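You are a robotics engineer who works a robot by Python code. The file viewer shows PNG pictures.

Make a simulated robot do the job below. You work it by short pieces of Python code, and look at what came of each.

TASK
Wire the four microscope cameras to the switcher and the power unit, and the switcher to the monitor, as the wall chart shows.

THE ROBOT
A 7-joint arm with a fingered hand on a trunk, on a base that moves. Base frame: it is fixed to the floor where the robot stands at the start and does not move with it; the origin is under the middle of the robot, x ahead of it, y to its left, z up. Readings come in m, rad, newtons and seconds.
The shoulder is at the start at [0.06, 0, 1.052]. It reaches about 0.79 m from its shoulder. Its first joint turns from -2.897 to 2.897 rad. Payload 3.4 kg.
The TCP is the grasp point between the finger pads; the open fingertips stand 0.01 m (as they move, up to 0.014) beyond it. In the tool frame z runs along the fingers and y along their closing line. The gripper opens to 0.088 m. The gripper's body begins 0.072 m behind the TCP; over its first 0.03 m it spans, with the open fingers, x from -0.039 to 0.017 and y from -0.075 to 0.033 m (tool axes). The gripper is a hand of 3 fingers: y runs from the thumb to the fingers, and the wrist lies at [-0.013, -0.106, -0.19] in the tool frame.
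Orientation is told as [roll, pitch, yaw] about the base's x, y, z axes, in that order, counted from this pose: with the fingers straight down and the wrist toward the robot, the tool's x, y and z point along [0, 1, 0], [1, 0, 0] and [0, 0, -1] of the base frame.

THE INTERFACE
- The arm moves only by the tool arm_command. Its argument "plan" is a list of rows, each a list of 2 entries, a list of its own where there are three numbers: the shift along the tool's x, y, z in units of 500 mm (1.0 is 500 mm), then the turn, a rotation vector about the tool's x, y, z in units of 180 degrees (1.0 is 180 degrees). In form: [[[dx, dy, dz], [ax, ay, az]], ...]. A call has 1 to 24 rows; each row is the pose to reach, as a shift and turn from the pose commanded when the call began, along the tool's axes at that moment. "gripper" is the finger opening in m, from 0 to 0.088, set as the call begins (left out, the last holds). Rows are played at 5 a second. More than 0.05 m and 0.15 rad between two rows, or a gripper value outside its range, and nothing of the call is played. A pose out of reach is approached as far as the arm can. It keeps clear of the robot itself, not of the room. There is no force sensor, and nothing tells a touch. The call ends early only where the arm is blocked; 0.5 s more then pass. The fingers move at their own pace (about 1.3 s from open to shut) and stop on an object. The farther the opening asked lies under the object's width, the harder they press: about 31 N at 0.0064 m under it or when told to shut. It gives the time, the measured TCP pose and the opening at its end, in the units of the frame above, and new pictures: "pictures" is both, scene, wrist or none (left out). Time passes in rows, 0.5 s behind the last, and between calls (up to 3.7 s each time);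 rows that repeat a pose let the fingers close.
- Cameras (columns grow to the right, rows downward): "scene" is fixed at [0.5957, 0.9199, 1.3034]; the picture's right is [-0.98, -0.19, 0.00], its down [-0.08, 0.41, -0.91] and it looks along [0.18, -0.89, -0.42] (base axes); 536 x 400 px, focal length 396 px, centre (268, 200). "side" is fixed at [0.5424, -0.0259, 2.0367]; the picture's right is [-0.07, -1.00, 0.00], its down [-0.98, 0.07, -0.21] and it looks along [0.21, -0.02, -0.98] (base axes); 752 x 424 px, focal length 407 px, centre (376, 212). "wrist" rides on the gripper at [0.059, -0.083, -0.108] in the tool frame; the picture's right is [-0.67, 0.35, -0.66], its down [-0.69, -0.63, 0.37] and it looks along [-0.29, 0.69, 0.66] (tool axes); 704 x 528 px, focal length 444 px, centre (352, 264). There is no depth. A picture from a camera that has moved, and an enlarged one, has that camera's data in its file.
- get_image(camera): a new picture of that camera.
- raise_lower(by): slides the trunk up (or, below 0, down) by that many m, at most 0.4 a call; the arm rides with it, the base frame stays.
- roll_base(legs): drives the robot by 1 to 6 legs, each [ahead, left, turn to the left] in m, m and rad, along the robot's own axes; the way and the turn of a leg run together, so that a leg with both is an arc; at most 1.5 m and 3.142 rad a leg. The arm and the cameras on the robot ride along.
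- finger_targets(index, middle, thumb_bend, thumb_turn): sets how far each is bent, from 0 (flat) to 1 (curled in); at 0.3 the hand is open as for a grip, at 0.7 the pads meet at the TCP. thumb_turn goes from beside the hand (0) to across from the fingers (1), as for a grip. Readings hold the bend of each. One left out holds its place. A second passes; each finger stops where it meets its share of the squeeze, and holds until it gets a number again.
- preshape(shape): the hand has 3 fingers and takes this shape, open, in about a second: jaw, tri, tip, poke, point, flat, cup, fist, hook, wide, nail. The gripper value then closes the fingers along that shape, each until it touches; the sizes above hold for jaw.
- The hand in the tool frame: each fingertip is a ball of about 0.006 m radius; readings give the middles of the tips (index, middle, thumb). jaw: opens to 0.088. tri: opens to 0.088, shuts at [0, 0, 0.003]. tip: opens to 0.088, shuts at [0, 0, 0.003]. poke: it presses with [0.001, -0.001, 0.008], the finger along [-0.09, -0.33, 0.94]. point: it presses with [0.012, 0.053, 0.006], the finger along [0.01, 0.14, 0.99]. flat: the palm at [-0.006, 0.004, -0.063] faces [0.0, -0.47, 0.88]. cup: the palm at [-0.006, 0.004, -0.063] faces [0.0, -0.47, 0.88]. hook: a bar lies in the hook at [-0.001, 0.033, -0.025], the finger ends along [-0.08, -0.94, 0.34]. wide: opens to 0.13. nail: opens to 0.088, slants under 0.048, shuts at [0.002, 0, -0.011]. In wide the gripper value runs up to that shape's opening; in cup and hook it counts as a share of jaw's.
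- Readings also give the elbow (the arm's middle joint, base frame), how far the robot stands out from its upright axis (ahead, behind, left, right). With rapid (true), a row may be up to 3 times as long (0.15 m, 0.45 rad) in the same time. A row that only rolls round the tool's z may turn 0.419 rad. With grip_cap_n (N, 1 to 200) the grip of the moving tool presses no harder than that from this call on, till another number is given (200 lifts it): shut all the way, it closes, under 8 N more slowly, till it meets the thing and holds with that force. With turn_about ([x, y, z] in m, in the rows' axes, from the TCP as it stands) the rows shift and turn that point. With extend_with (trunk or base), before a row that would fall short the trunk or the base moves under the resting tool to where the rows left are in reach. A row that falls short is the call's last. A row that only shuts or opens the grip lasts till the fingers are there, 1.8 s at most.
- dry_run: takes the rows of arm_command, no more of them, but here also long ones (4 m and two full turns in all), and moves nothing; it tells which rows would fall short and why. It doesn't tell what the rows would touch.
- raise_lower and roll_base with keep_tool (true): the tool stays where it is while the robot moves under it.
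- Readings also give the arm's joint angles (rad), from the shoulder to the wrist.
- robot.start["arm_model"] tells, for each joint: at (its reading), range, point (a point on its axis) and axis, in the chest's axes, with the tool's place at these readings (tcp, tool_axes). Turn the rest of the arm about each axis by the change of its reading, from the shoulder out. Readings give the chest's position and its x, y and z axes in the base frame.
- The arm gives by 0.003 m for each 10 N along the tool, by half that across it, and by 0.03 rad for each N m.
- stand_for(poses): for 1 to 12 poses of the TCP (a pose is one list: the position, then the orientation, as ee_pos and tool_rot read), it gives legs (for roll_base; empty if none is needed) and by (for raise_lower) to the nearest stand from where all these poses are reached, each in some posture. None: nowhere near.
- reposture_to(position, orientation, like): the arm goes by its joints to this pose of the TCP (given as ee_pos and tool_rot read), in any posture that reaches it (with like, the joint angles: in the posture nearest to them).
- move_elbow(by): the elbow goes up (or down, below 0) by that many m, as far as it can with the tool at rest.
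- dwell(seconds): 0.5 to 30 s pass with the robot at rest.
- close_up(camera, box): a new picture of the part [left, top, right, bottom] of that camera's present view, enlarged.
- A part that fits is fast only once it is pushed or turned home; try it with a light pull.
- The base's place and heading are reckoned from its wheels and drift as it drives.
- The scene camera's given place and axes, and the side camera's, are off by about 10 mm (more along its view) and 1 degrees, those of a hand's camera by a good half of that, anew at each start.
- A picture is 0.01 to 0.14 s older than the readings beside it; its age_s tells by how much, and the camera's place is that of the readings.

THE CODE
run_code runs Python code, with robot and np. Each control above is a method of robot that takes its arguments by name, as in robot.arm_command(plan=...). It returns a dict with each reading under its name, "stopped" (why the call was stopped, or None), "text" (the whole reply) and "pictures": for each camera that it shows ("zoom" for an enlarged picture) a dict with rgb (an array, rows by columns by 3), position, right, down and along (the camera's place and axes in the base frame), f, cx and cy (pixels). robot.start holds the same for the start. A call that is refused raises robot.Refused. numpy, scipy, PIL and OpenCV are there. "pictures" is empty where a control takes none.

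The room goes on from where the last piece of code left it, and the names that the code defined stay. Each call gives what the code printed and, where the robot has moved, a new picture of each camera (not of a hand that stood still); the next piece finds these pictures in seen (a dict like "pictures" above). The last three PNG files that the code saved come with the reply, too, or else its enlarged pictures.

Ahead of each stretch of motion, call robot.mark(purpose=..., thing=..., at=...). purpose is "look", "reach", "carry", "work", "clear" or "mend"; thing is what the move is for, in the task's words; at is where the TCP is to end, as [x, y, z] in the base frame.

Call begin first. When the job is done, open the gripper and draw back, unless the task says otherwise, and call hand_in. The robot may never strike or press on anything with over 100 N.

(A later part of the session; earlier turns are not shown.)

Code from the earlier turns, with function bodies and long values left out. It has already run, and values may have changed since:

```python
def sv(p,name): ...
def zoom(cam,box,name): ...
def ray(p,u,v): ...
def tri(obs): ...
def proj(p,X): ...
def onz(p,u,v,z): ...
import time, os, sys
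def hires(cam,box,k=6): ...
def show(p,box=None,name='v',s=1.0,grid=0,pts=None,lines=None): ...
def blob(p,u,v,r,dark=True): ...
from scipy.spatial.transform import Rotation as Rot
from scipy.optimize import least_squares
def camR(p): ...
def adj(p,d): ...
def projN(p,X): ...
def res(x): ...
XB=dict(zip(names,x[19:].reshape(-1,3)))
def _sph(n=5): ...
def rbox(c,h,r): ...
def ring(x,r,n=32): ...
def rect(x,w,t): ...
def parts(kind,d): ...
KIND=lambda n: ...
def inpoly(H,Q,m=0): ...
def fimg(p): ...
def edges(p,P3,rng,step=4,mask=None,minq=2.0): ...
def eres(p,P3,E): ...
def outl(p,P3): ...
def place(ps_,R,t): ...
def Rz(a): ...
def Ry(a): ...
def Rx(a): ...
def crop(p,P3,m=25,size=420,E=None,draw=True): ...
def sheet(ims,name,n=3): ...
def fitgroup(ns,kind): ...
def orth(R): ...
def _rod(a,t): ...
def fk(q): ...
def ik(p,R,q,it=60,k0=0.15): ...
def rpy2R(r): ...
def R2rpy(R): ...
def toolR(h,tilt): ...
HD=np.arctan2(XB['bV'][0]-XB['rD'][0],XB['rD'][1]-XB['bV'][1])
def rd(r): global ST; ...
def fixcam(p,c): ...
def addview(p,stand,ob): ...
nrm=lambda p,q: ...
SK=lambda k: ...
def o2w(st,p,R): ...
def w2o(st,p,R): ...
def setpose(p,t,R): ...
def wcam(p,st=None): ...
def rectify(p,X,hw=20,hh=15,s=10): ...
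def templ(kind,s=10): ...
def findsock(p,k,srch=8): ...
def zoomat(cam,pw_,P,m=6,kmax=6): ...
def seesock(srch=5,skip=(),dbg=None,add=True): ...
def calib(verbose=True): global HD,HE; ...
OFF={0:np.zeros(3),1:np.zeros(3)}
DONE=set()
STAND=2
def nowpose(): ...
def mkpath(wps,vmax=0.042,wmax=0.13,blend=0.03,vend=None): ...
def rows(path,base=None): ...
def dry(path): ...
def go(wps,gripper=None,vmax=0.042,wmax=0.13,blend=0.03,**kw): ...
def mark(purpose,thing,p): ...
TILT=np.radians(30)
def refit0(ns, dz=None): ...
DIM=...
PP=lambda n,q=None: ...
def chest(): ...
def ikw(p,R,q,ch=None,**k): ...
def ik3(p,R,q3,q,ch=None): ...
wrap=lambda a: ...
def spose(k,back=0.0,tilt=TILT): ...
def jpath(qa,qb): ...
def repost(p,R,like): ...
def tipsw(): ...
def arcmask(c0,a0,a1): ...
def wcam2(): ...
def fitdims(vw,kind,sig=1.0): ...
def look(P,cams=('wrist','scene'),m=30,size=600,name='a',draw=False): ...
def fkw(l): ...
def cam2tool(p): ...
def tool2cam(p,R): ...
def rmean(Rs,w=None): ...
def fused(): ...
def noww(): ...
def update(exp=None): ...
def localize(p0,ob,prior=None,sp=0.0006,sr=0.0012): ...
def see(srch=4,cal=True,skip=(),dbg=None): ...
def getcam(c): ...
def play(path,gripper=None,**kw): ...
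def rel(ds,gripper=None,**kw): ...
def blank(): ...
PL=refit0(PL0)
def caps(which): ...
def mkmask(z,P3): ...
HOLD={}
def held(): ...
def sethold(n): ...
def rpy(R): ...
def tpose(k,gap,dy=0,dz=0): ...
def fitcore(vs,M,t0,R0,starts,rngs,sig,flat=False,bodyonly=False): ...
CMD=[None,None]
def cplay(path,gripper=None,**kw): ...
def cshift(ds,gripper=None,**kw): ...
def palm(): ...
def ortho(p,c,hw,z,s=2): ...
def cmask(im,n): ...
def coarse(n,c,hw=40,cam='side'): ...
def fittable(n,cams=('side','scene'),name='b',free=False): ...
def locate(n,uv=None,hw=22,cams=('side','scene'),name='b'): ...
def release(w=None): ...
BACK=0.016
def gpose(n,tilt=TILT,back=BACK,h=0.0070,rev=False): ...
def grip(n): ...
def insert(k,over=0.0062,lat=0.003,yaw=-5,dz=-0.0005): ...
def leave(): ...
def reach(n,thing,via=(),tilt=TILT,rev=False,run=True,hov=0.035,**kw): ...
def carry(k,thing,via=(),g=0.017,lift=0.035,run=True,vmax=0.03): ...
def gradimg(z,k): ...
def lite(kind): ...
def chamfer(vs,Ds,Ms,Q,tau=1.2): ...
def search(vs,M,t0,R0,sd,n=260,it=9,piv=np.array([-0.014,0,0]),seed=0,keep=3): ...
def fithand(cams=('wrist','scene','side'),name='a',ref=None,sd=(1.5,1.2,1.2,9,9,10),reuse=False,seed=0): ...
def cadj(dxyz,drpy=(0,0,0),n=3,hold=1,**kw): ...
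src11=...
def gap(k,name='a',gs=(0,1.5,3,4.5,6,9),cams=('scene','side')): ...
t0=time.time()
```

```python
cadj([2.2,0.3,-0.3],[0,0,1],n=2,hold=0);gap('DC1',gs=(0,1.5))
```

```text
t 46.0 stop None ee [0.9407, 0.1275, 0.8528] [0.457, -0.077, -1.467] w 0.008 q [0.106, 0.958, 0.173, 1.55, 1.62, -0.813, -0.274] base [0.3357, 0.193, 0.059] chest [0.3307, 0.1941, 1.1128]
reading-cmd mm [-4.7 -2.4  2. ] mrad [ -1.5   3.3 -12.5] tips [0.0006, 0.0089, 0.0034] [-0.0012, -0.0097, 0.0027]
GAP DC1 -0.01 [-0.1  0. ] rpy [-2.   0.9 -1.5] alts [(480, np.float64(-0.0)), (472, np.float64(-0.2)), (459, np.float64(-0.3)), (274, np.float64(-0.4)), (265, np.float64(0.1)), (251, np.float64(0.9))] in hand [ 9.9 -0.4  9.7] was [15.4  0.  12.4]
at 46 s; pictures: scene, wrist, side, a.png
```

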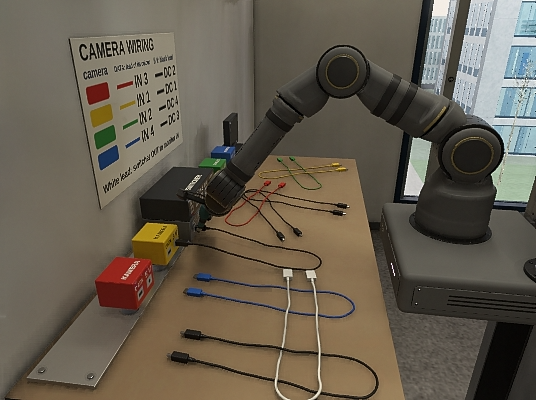

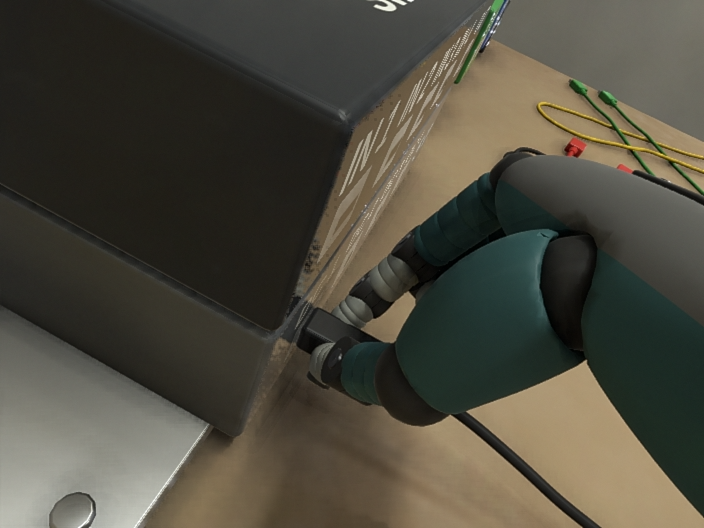

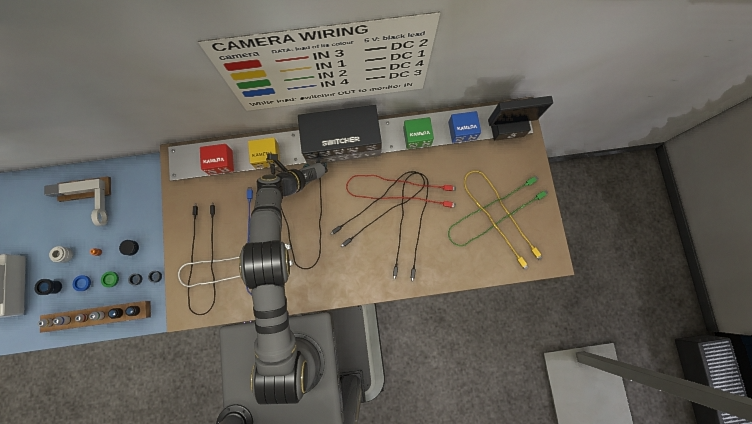

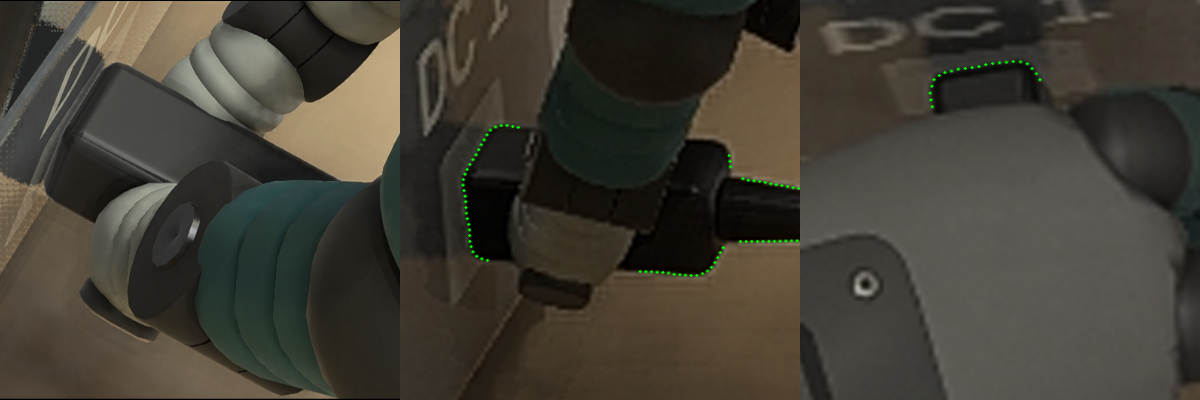

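```python
def tug(k,yaw=4,extra=3.6,**kw):
    e=Rz(-HD)@(noww()[0]-CMD[0])*1000
    cadj([e[0]-extra,e[1]-0.9,e[2]*0.7],[0,0,yaw],n=3,hold=0,**kw);return gap(k,gs=(0,1.5,3))
tug('DC1',yaw=3);DONE.add('DC1')
locate('A2');print(PL['A1'])
```

```text
t 47.2 stop None ee [0.9386, 0.1272, 0.8545] [0.458, -0.076, -1.404] w 0.007 q [0.115, 0.92, 0.154, 1.618, 1.541, -0.747, -0.239] base [0.3358, 0.193, 0.059] chest [0.3319, 0.1952, 1.1116]
reading-cmd mm [1.  0.2 1.3] mrad [0.2 1.5 0.5] tips [0.0006, 0.0089, 0.0034] [0.0023, -0.0105, 0.0023]
GAP DC1 -0.12 [-0.1 -0. ] rpy [-2.9  0.9 -1.1] alts [(517, np.float64(-0.1)), (517, np.float64(-0.1)), (333, np.float64(0.1)), (317, np.float64(-0.2)), (307, np.float64(-0.2)), (299, np.float64(0.9))] in hand [11.9 -0.1 11.6] was [15.4  0.  12.4]
coarse A2 0.83 [0.8417 0.451  0.8248 0.    ] 0.0
scores [(1514, [0.0, 0.0, -1.0]), (1484, [0.0, -0.0, -1.0]), (1003, [-0.0, -1.0, 2.0])]
fit dx [-0.4   0.22 -0.03  0.02 -0.01 -0.79] sd [0.06 0.05 0.05 0.3  0.19 0.19] med [('side', 134, 0.07), ('scene', 232, 0.04)]
A2 [ 0.8413  0.451   0.8249 -0.0137] heading -0.8 [ 0.  -0.  -4.2]
[ 0.8437  0.5022  0.8252 -0.035 ]
at 47 s; pictures: scene, wrist, side, a.png, b.png
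```

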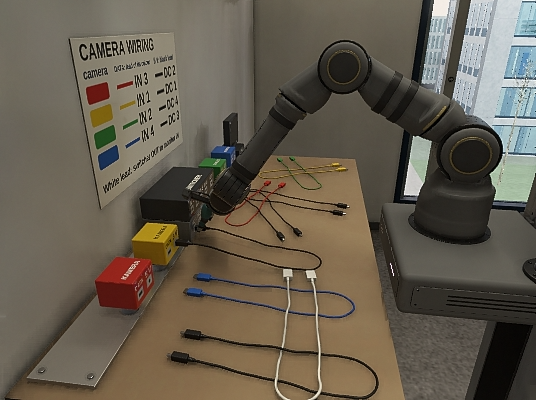

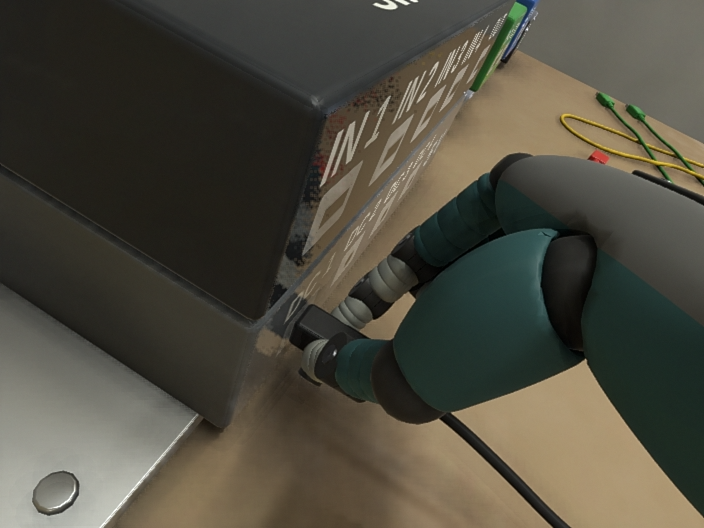

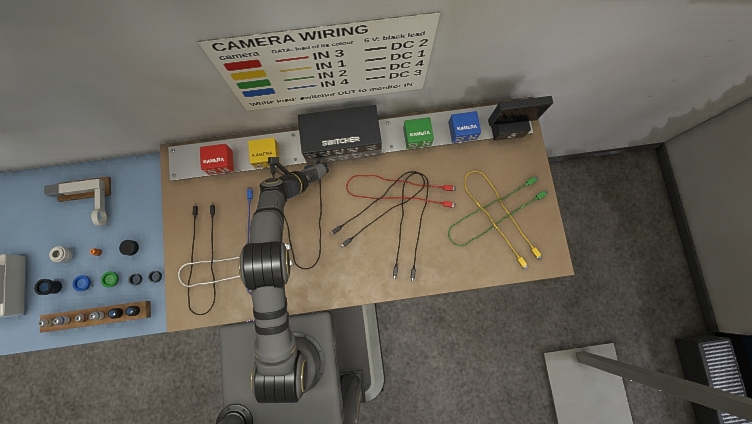

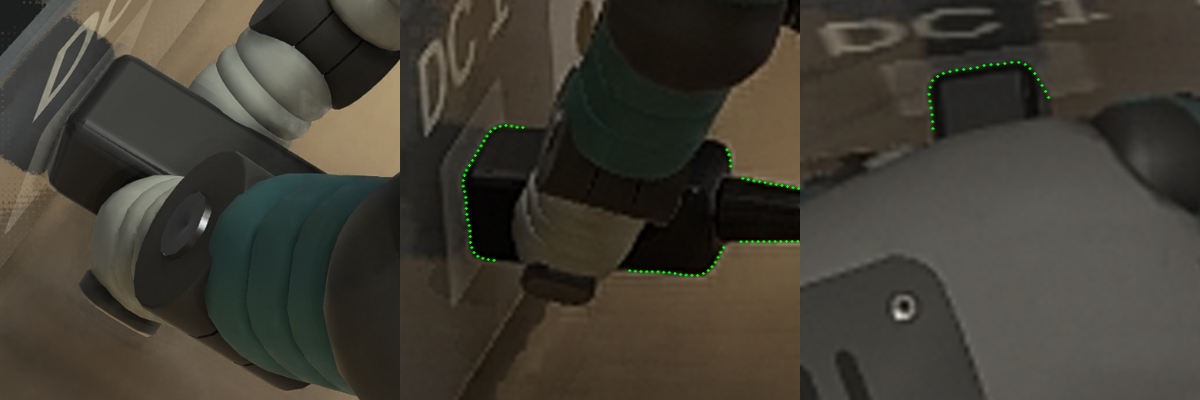

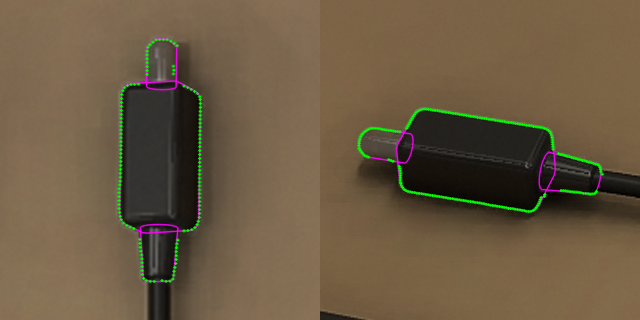

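```python
CAP=20
def grip(n):
    r=rel([[0,0,0]]*2,gripper=0.0,grip_cap_n=CAP);sethold(n);print('tips',r['fingertips'],(HOLD['t']*1000).round(1))
mark('clear','black lead',leave()[0]);release()
R=noww()[1]
if reach('A2','black lead',[leave(),(np.array([0.85,0.2,0.925]),R),(np.array([0.82,0.40,0.90]),toolR(0,TILT))]):
    grip('A2')
    R=noww()[1]
    via=[(np.array([0.80,0.40,0.91]),R),(np.array([0.73,0.19,0.905]),toolR(0.1,TILT)),(np.array([0.745,0.11,0.862]),toolR(0.1,TILT))]
    carry('DC2','black lead to DC 2',via,run=False)
blank()
```

```text
t 48.8 stop None ee [0.9383, 0.1272, 0.8547] [0.46, -0.074, -1.404] w 0.0302 q [0.115, 0.92, 0.154, 1.618, 1.543, -0.747, -0.236] base [0.3357, 0.193, 0.059] chest [0.3316, 0.1951, 1.1116]
reading-cmd mm [0.7 0.2 1.5] mrad [ 2.  -0.1 -0.8] tips [-0.0003, 0.0197, 0.0033] [-0.0001, -0.0198, 0.0026]
15 every row is in reach
fingertips at the last pose, as now bent (base frame): [[0.83, 0.436, 0.826], [0.802, 0.459, 0.86], [0.83, 0.476, 0.827]]
t 52.2 stop None ee [0.8279, 0.4578, 0.8301] [0.526, 0.001, -1.578] w 0.0311 q [-0.522, 1.203, 0.405, 1.213, 1.929, -1.368, 0.059] base [0.3357, 0.193, 0.059] chest [0.3323, 0.195, 1.1126]
reading-expected mm [-0.3  1.   1.1] mrad [ 0.6 -0.6  0.3]
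t 53.3 stop None ee [0.8282, 0.4576, 0.8304] [0.527, 0.002, -1.578] w 0.0145 q [-0.52, 1.201, 0.405, 1.216, 1.927, -1.367, 0.063] base [0.3357, 0.193, 0.059] chest [0.3322, 0.1949, 1.1126]
reading-expected mm [0.2 0.8 0.6] mrad [ 1.2 -2.9  0.4]
tips [[0.0001, 0.013, 0.003], [-0.0079, -0.0029, -0.0394], [0.0017, -0.0144, 0.0028]] [13.  -0.2 13.2]
22 every row is in reach
fingertips at the last pose, as now bent (base frame): [[0.924, 0.074, 0.85], [0.894, 0.087, 0.884], [0.923, 0.1, 0.851]]
at 53 s; pictures: scene, wrist, side, a.png
```

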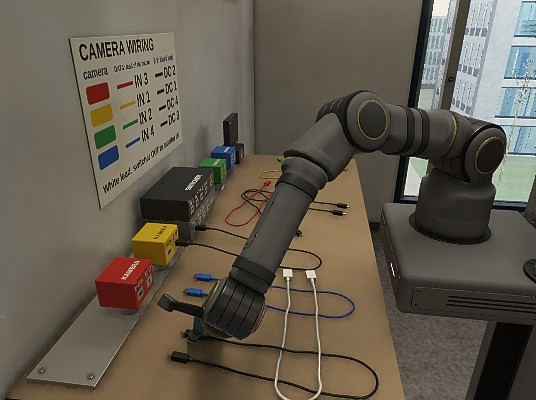

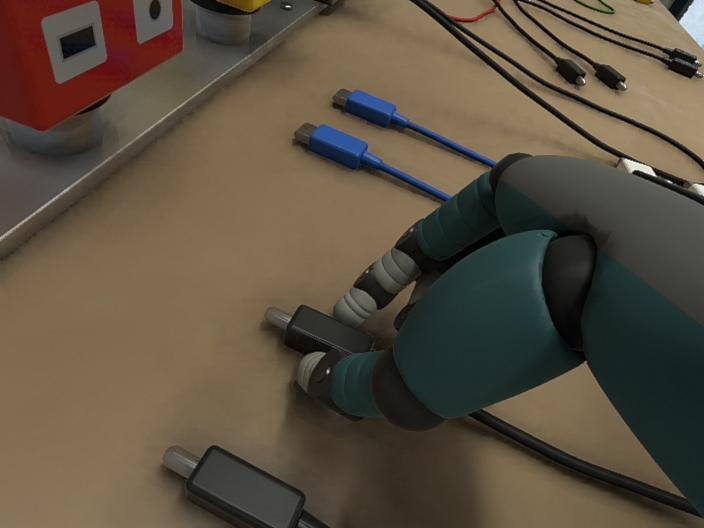

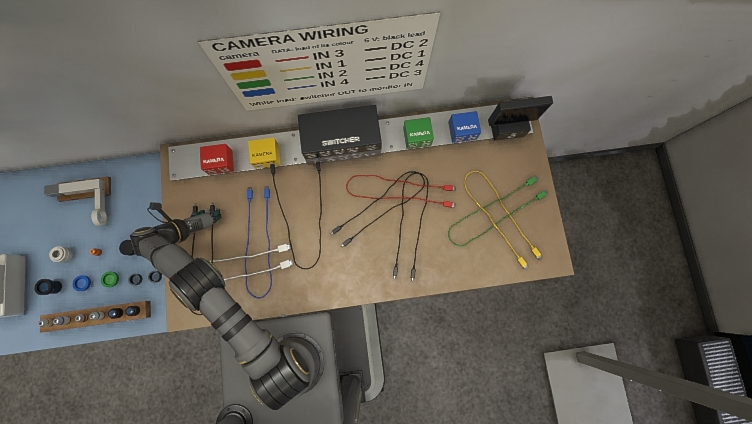

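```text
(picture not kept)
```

```python
HOLD['t'][1]=-0.0012
if carry('DC2','black lead to DC 2',via,lift=0.04):
    see();fithand(ref='DC2')
```

```text
22 every row is in reach
fingertips at the last pose, as now bent (base frame): [[0.924, 0.073, 0.85], [0.894, 0.086, 0.884], [0.923, 0.099, 0.851]]
t 58.4 stop None ee [0.9217, 0.0835, 0.8514] [0.523, 0.001, -1.507] w 0.0083 q [0.143, 0.874, 0.059, 1.7, 1.52, -0.627, -0.082] base [0.3357, 0.193, 0.059] chest [0.3312, 0.1936, 1.1126]
reading-expected mm [ 0.1 -2.  -1.7] mrad [-1.1  3.8 -1.9]
IN1(-1.7,-2.3|0.96,1.10) IN2(-2.9,-2.5|0.97,1.09) IN3(-4.0,-2.9|0.95,1.08) IN4!(-5.1,-3.0|0.73,1.08) DC2(-2.6,-4.1|0.89,1.04) DC3(-3.9,-4.4|0.95,1.04)
loc d [-0.46  1.3  -0.73  3.61 -0.14  0.74] chi2 25.7/10
scores [(1026, [7.0, -5.0, -4.0]), (1022, [7.0, -5.0, -3.0]), (1019, [7.0, -5.0, -3.0])]
fit dx [ 0.82 -0.33  0.92  6.35 -5.11 -3.52] sd [0.05 0.09 0.12 1.41 0.36 0.29] med [('wrist', 151, 0.04), ('scene', 76, 0.13), ('side', 50, 0.13)]
in hand [14.8  0.1 11.7] plug rpy [ 6.6 -4.7 -4. ]
front rel socket (in,left,up) mm [-16.82  -2.17  -0.43] tip [-7.57 -2.82  0.33]
at 59 s; pictures: scene, wrist, side, a.png
```

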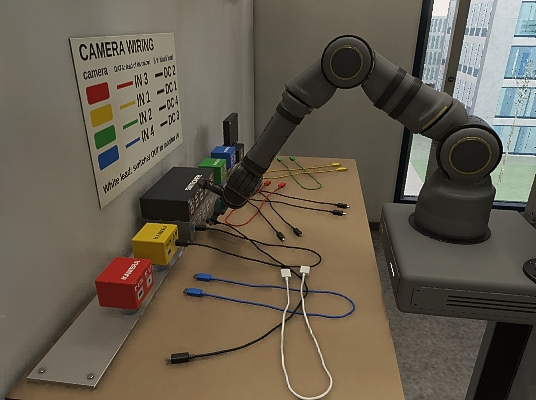

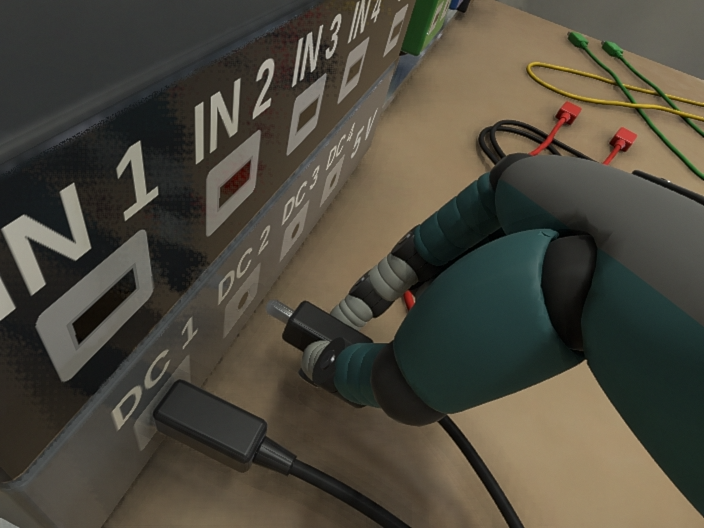

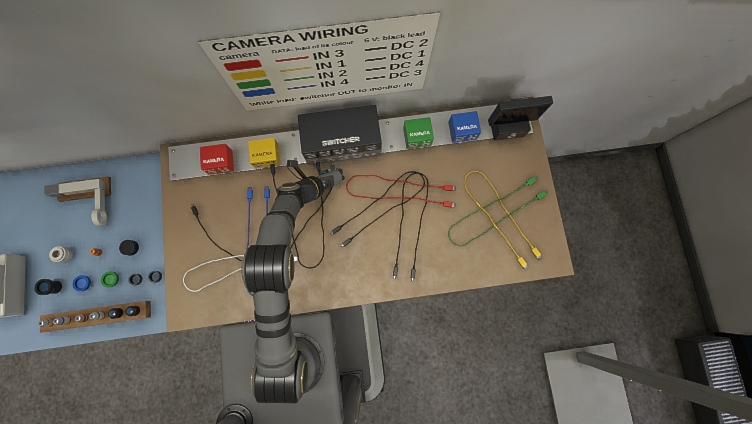

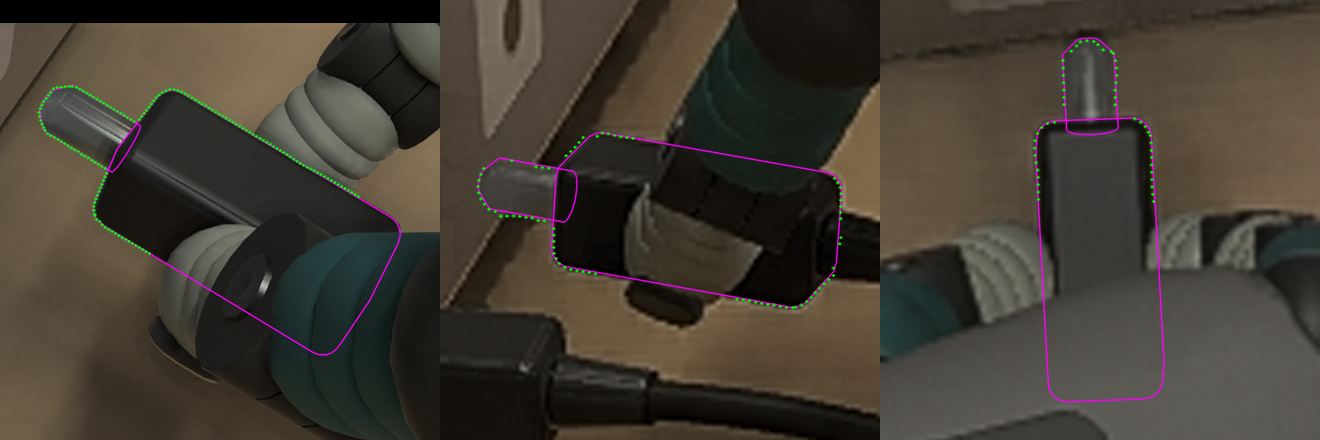

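```python
def insert(k,over=0.009,lat=0.003,yaw=-4,dz=-0.0012,**kw):
    CMD[0],CMD[1]=noww();t0,_=held();g0=-(Rz(-HD)@(t0-XB[k]))[0];path=[];c=np.array([-BACK,0,0])
    gs=[g0-(g0-0.013)*0.5,0.013,0.011,0.0085,0.0055,0.0025,-0.0005,-0.0035,-0.0035-(over-0.0035)*0.55,-over,-over]
    for i,g in enumerate(gs):
        s=np.clip((0.0053-g)/0.008,0,1);Q=Rz(HD+np.radians(yaw)*s);R=Q@HOLD['R'].T;f=XB[k]+Rz(HD)@(c+[-g,lat*s,dz*s])-Q@c;p=f-R@HOLD['t']
        if i==0: p=0.25*CMD[0]+0.75*p;R=rmean([CMD[1],R],[0.25,0.75])
        path.append((p,R))
    return cplay(path,**kw)
mark('work','black lead into DC 2',tpose('DC2',0)[0])
insert('DC2');gap('DC2')
```

```text
t 61.7 stop None ee [0.9438, 0.0887, 0.8545] [0.426, -0.118, -1.512] w 0.0071 q [0.108, 0.977, 0.096, 1.496, 1.689, -0.801, -0.356] base [0.3356, 0.193, 0.059] chest [0.3312, 0.1939, 1.1119]
reading-cmd mm [-4.2 -2.4  3. ] mrad [-10.    6.8  -7.3] tips [0.0009, 0.0089, 0.0034] [-0.0019, -0.0089, 0.0014]
GAP DC2 0.49 [-0.  0.] rpy [-1.6  2.3 -1.8] alts [(443, np.float64(0.5)), (440, np.float64(0.4)), (436, np.float64(0.2)), (417, np.float64(0.3)), (413, np.float64(-0.0)), (313, np.float64(0.6))] in hand [ 9.4 -0.9 10.8] was [14.8  0.1 11.7]
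at 62 s; pictures: scene, wrist, side, a.png
```

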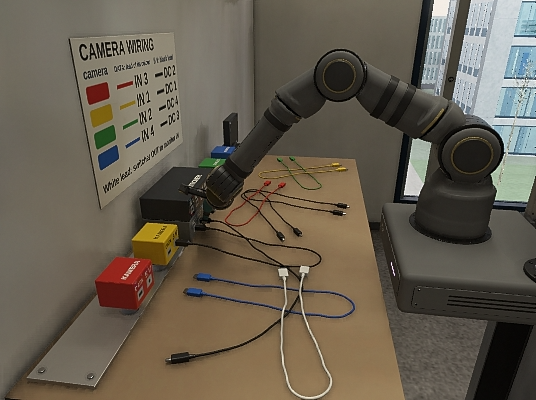

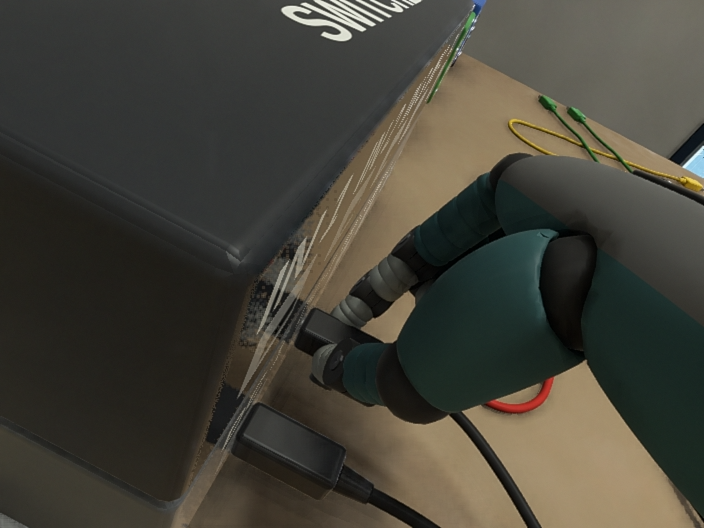

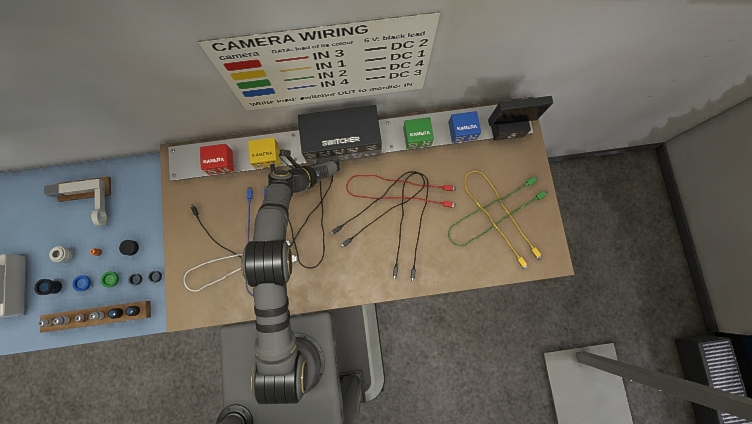

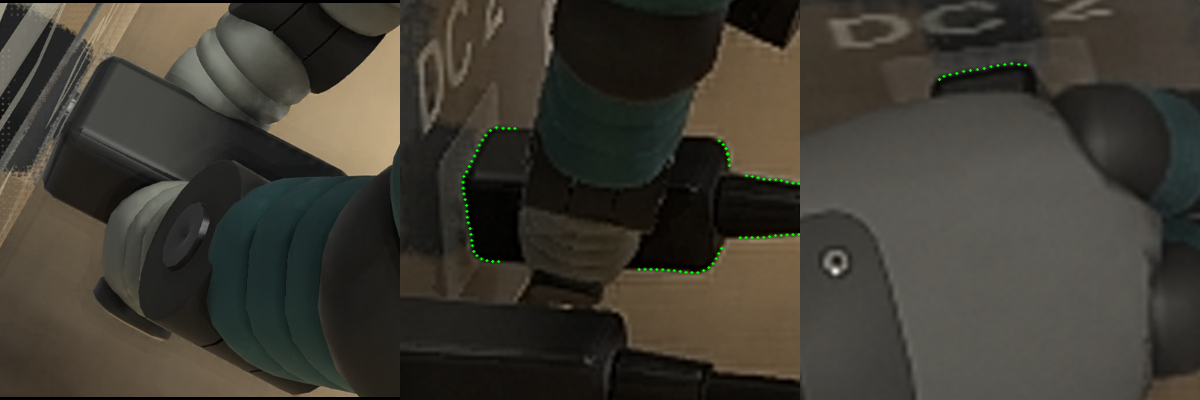

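```python
cadj([2.2,0.3,-0.8],[0,0,0],n=2,hold=0);g=gap('DC2',gs=(0,1.5))
if g<0.3: tug('DC2',yaw=4);DONE.add('DC2')
zoom('scene',[225,240,345,340],'b')
```

```text
t 62.5 stop None ee [0.943, 0.0901, 0.8541] [0.428, -0.117, -1.514] w 0.0078 q [0.108, 0.986, 0.098, 1.482, 1.695, -0.805, -0.363] base [0.3356, 0.193, 0.059] chest [0.3299, 0.1939, 1.1109]
reading-cmd mm [-6.5 -2.3  2.9] mrad [-9.8  6.  -8.6] tips [0.0009, 0.0089, 0.0034] [-0.0019, -0.0089, 0.0014]
GAP DC2 0.05 [-0.1  0.1] rpy [-3.6  1.3 -2.3] alts [(459, np.float64(0.0)), (458, np.float64(-0.2)), (452, np.float64(-0.2)), (263, np.float64(-0.1)), (262, np.float64(-0.3)), (225, np.float64(1.3))] in hand [10.3 -0.3 10.3] was [14.8  0.1 11.7]
t 63.5 stop None ee [0.9401, 0.0877, 0.8546] [0.432, -0.11, -1.434] w 0.0078 q [0.113, 0.937, 0.07, 1.574, 1.595, -0.719, -0.307] base [0.3359, 0.193, 0.059] chest [0.3325, 0.1953, 1.1104]
reading-cmd mm [ 0.5 -0.4  1.2] mrad [-5.   1.6  1.1] tips [0.0009, 0.0089, 0.0034] [0.0026, -0.01, 0.0019]
GAP DC2 -0.03 [0.1 0.1] rpy [-0.1  0.9 -1.2] alts [(505, np.float64(-0.0)), (504, np.float64(-0.2)), (439, np.float64(0.0)), (307, np.float64(-0.2)), (288, np.float64(0.2)), (272, np.float64(1.1))] in hand [12.9 -0.6 12. ] was [14.8  0.1 11.7]
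at 63 s; pictures: scene, wrist, side, a.png, b.png
```

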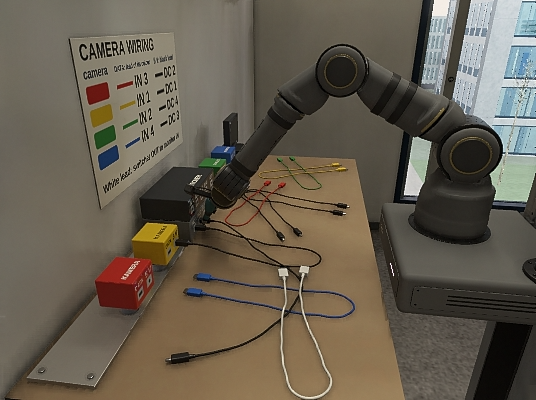

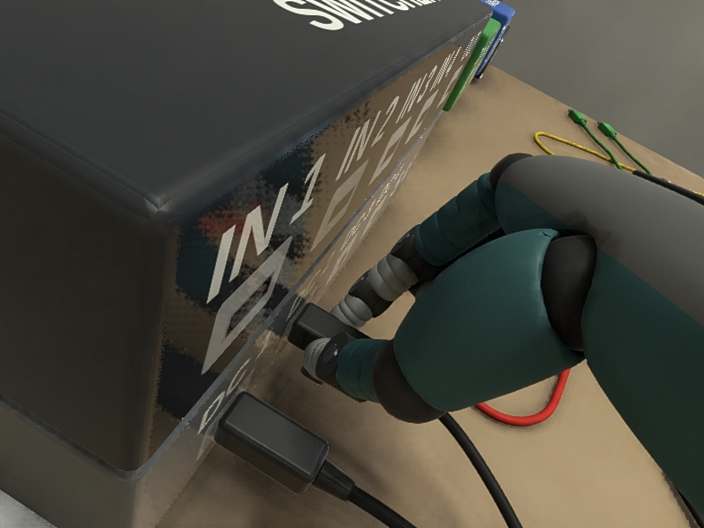

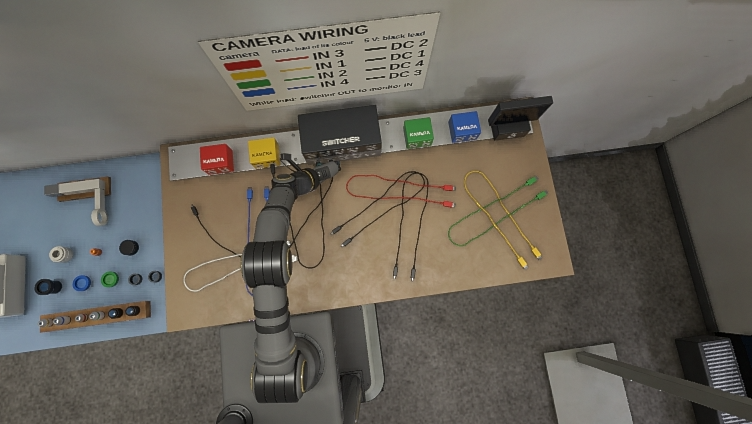

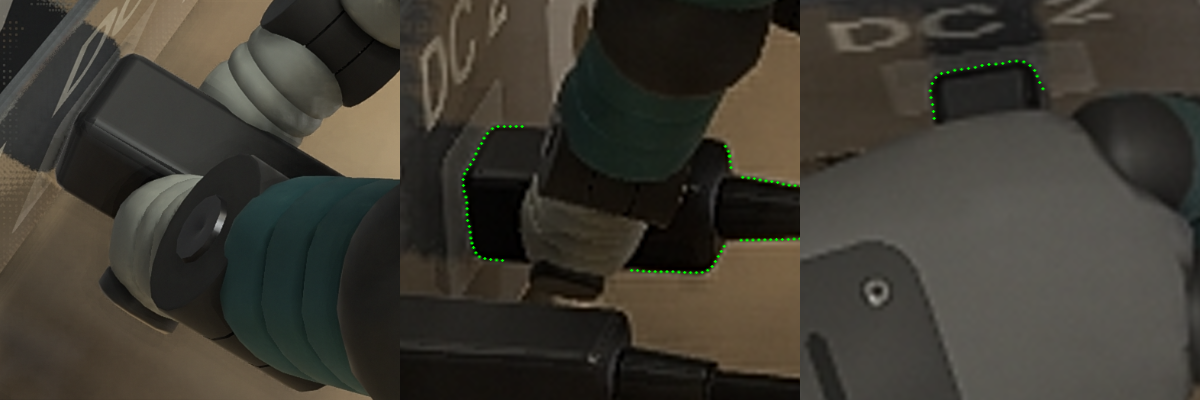

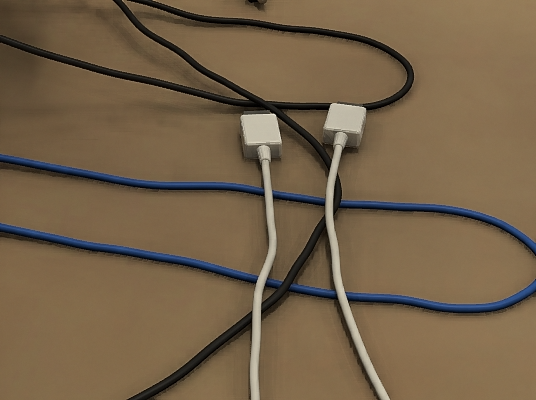

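```python
def grip(n):
    r=rel([[0,0,0]]*3,gripper=0.0,grip_cap_n=CAP);sethold(n);HOLD['t'][1]=-0.001;print('tips',r['fingertips'],(HOLD['t']*1000).round(1))
def release(w=None):
    w=w or (DIM[HOLD['kind']][1]/1000+0.011)
    cplay([(CMD[0],CMD[1])],gripper=w);update()
locate('A1',(195,210))
mark('clear','black lead',leave()[0]);release()
R=noww()[1]
if reach('A1','black lead',[leave(),(np.array([0.85,0.17,0.925]),R),(np.array([0.81,0.43,0.90]),toolR(0.4,TILT))]):
    grip('A1')
    if carry('rV','black lead to the red camera 5 V',[(np.array([0.85,0.44,0.885]),toolR(0.3,TILT))]): see(6);fithand(ref='rV')
```

```text
coarse A1 0.86 [0.8403 0.5103 0.8248 0.4189] 24.0
scores [(1679, [0.0, 0.0, -1.0]), (1656, [0.0, -0.0, -1.0]), (1229, [-0.0, -1.0, 2.0])]
fit dx [-0.08  0.15  0.14  0.01  0.12 -0.62] sd [0.05 0.05 0.05 0.3  0.18 0.18] med [('side', 131, 0.05), ('scene', 277, 0.03)]
A1 [0.8402 0.5102 0.825  0.408 ] heading 23.4 [ 0.   0.1 19.8]
t 65.2 stop None ee [0.9377, 0.0898, 0.8542] [0.432, -0.11, -1.434] w 0.0218 q [0.115, 0.935, 0.07, 1.578, 1.595, -0.717, -0.307] base [0.3357, 0.193, 0.059] chest [0.3321, 0.1953, 1.1105]
reading-cmd mm [-0.5  0.8  1.1] mrad [-3.8  1.5  1.4] tips [0.0006, 0.0169, 0.0031] [-0.0001, -0.0184, 0.0024]
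18 every row is in reach
fingertips at the last pose, as now bent (base frame): [[0.841, 0.493, 0.827], [0.806, 0.5, 0.862], [0.825, 0.524, 0.828]]
t 69.2 stop None ee [0.8297, 0.5089, 0.8308] [0.523, -0.003, -1.164] w 0.0277 q [-0.564, 1.127, 0.377, 1.358, 1.738, -1.145, -0.066] base [0.3357, 0.193, 0.059] chest [0.3309, 0.1938, 1.1128]
reading-expected mm [ 0.7 -0.3  1.5] mrad [-3.4 -0.5 -6.1]
t 70.5 stop None ee [0.8294, 0.5093, 0.8307] [0.523, 0.0, -1.163] w 0.006 q [-0.562, 1.127, 0.377, 1.36, 1.738, -1.143, -0.066] base [0.3357, 0.193, 0.059] chest [0.3308, 0.1939, 1.1128]
reading-expected mm [-0.4 -0.   0.2] mrad [2.2 1.4 0.3]
tips [[0.0009, 0.0068, 0.0034], [-0.0076, -0.0031, -0.0402], [0.0012, -0.0126, 0.0028]] [12.3 -1.  13.6]
8 every row is in reach
fingertips at the last pose, as now bent (base frame): [[0.905, 0.389, 0.883], [0.876, 0.399, 0.916], [0.904, 0.409, 0.883]]
t 72.7 stop None ee [0.9028, 0.3959, 0.8855] [0.522, -0.004, -1.504] w 0.0067 q [-0.354, 1.049, 0.354, 1.271, 1.901, -1.243, -0.171] base [0.3357, 0.193, 0.059] chest [0.3312, 0.1937, 1.1128]
reading-expected mm [ 1.2 -1.  -1.1] mrad [-0.6  0.6  5.8]
rD(0.2,0.9|0.94,1.18) rV(-0.0,0.5|0.96,1.14)
loc d [ 0.17  1.09 -0.72 -0.12  0.09  0.6 ] chi2 5.7/4
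scores [(1158, [3.0, -1.0, 4.0]), (1158, [3.0, -1.0, 4.0]), (1152, [3.0, -1.0, 4.0])]
fit dx [ 0.66  1.43  0.34  3.2  -1.01  4.07] sd [0.04 0.07 0.09 1.11 0.29 0.23] med [('wrist', 162, 0.05), ('scene', 101, 0.09), ('side', 49, 0.15)]
in hand [13.1 -3.4 13.3] plug rpy [ 3.1 -1.1  4.2]
front rel socket (in,left,up) mm [-15.61   3.15  -0.46] tip [-6.34  3.84 -0.28]
at 73 s; pictures: scene, wrist, side, b.png, a.png
```

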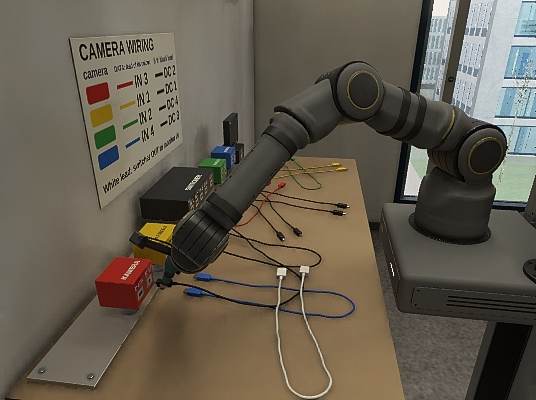

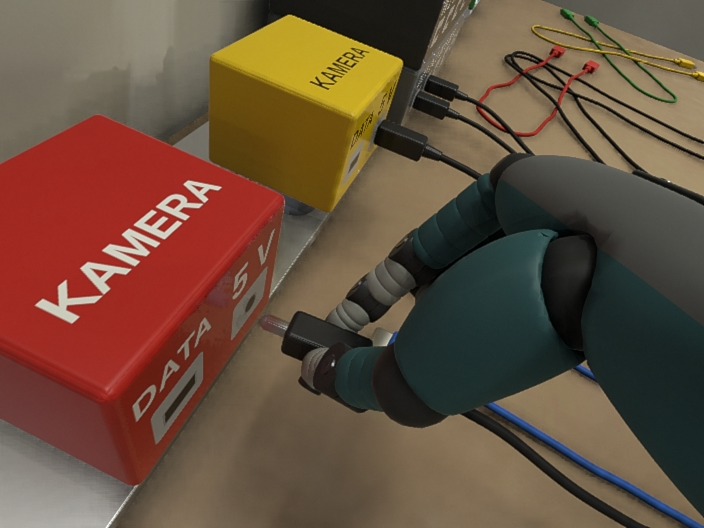

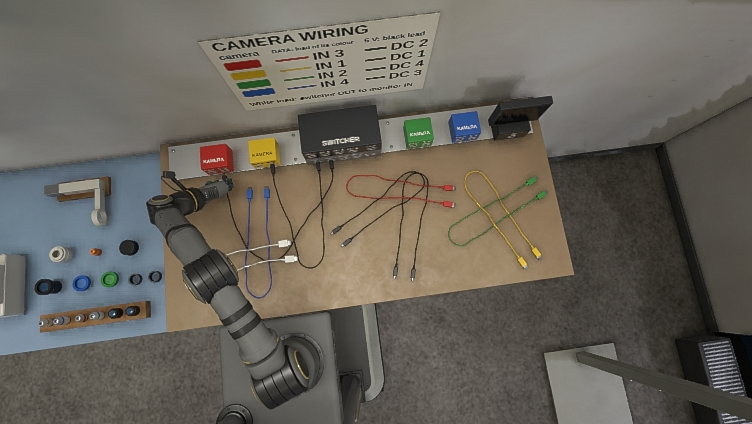

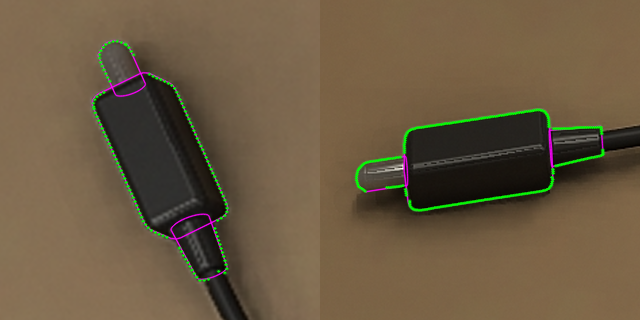

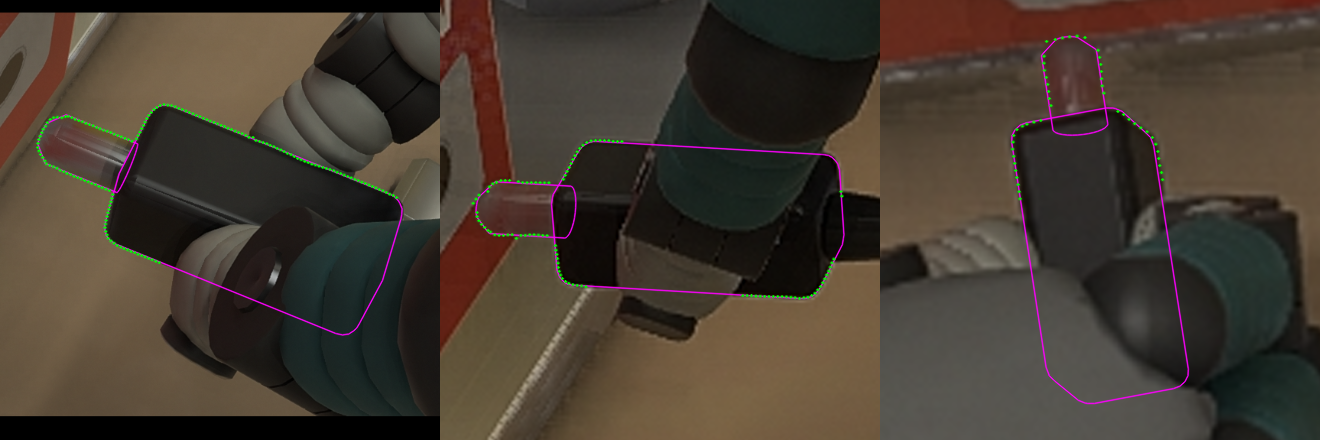

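```python
def plugin(k,thing,**kw):
    mark('work',thing,tpose(k,0)[0]);a=dict(over=0.0105,lat=0.0032,yaw=-4.5,dz=-0.0016);a.update(kw)
    insert(k,**a);g=gap(k)
    if 0.35<=g<2.5: cadj([g+1.7,0.3,-0.4],n=2,hold=0);g=gap(k,gs=(0,1.5,3))
    if g<0.35:
        g=tug(k,yaw=-a['yaw'],extra=4)
        if g<0.45: DONE.add(k);print('DONE',k)
plugin('rV','black lead into the red camera 5 V')
```

```text
t 75.3 stop None ee [0.9228, 0.4, 0.885] [0.505, -0.062, -1.663] w 0.0048 q [-0.431, 1.292, 0.347, 0.803, 1.969, -1.477, -0.314] base [0.3356, 0.193, 0.059] chest [0.3301, 0.1954, 1.1121]
reading-cmd mm [-4.6 -1.5  1.4] mrad [-2.4  3.6 -4.3] tips [-0.0005, 0.0095, 0.0036] [-0.0026, -0.0089, 0.0012]
GAP rV -0.09 [-0.1  0.2] rpy [ 0.1 -0.3 -0.8] alts [(495, np.float64(-0.1)), (443, np.float64(-0.2)), (363, np.float64(1.0)), (266, np.float64(2.8)), (246, np.float64(0.1)), (231, np.float64(4.3))] in hand [ 8.4 -2.1 10.2] was [13.1 -3.4 13.3]
t 76.5 stop None ee [0.9179, 0.3968, 0.8858] [0.51, -0.057, -1.578] w 0.0045 q [-0.396, 1.187, 0.346, 1.009, 1.934, -1.377, -0.269] base [0.3358, 0.193, 0.059] chest [0.3324, 0.1943, 1.1125]
reading-cmd mm [-0.5 -1.7  0.2] mrad [ 2.2 -1.7  0.4] tips [0.0015, 0.0076, 0.0044] [0.0005, -0.0113, 0.0015]
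GAP rV -0.09 [-0.1  0.1] rpy [-0.1  0.  -0.4] alts [(638, np.float64(-0.1)), (635, np.float64(-0.0)), (362, np.float64(0.8)), (359, np.float64(0.1)), (341, np.float64(-0.2)), (337, np.float64(-0.2))] in hand [12.2 -4.1 12.2] was [13.1 -3.4 13.3]
DONE rV
at 76 s; pictures: scene, wrist, side, a.png
```

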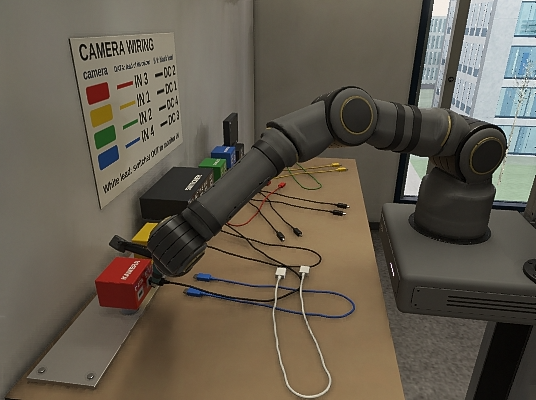

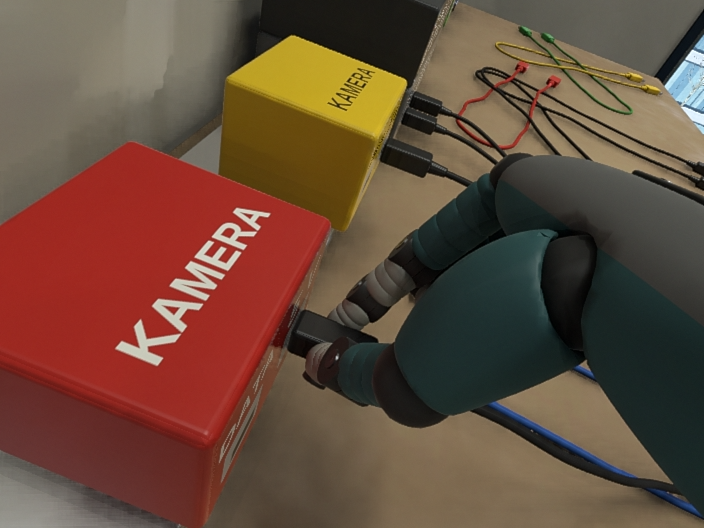

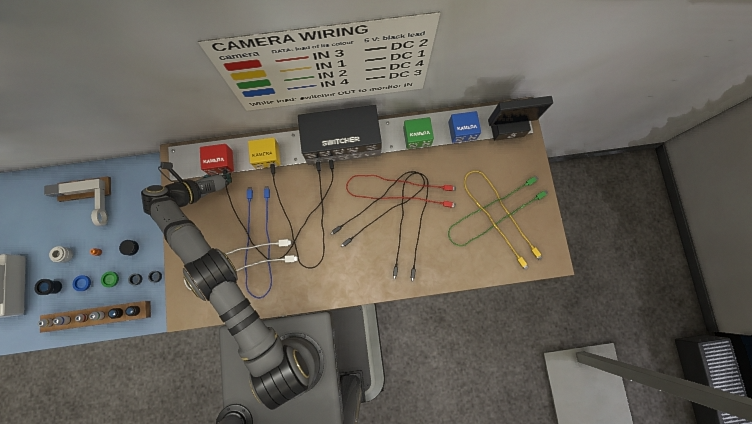

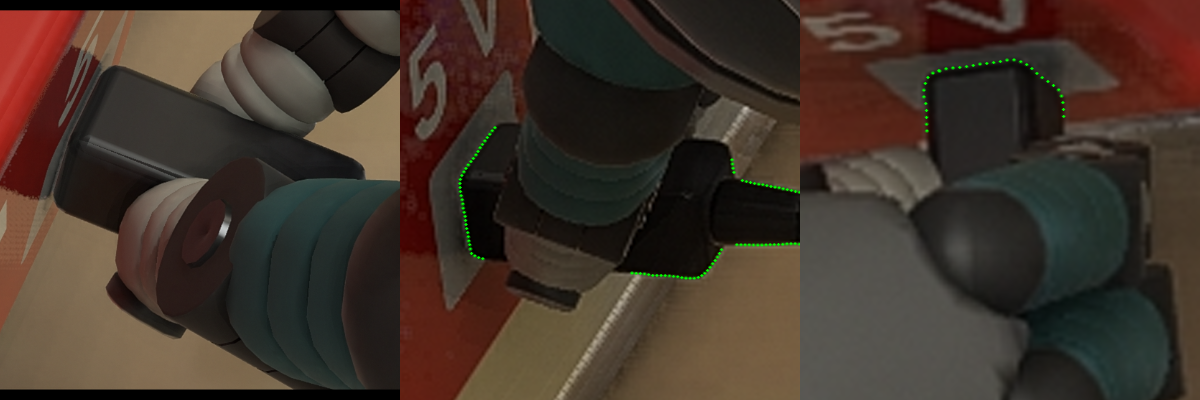

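```python
cadj([-3,0,0],n=2,hold=0);g=gap('rV',gs=(0,1.5,3))
def roll(legs,**kw):
    global STAND
    r=rd(robot.roll_base(legs=legs,**kw));OFF[STAND+1]=OFF[STAND].copy();STAND+=1;update();return r
def baseto(y,fwd=0.0):
    """roll along the table to world y; fwd: m nearer than the platform flush with the edge"""
    c,C=chest();h=np.arctan2(C[1,0],C[0,0]);t=np.array([BX0+np.tan(HD)*(BY0-y),y,c[2]])+Rz(HD)@[fwd,0,0];d=C.T@(t-c)
    return [[round(float(d[0]),4),round(float(d[1]),4),round(float(HD-h),4) if abs(HD-h)>0.012 else 0.0]]
BX0,BY0=chest()[0][:2];print(BX0,BY0,baseto(-0.12))
if g<0.4:
    mark('clear','black lead',leave()[0]);release()
    go([leave(),(np.array([0.83,0.39,0.945]),toolR(0.25,TILT))])
    mark('reach','black lead',PL['C1'][:3]);roll(baseto(-0.12));see(10,cal='v')
```

```text
t 77.6 stop None ee [0.9183, 0.3983, 0.8865] [0.512, -0.053, -1.576] w 0.0045 q [-0.394, 1.178, 0.346, 1.026, 1.93, -1.372, -0.258] base [0.3357, 0.193, 0.059] chest [0.3328, 0.1944, 1.1125]
reading-cmd mm [ 2.5 -0.8  0.7] mrad [ 4.4 -4.1  1.6] tips [0.0014, 0.0053, 0.0028] [0.0007, -0.0119, 0.0032]
GAP rV 0.41 [0. 0.] rpy [-0.1  0.1 -5.1] alts [(610, np.float64(0.4)), (609, np.float64(0.4)), (535, np.float64(0.2)), (323, np.float64(1.0)), (316, np.float64(0.3)), (262, np.float64(0.5))] in hand [11.4 -3.5 12.5] was [13.1 -3.4 13.3]
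0.32550449183880326 0.19048488529511837 [[0.0027, -0.3111, 0.0]]
at 78 s; pictures: scene, wrist, side, a.png
```

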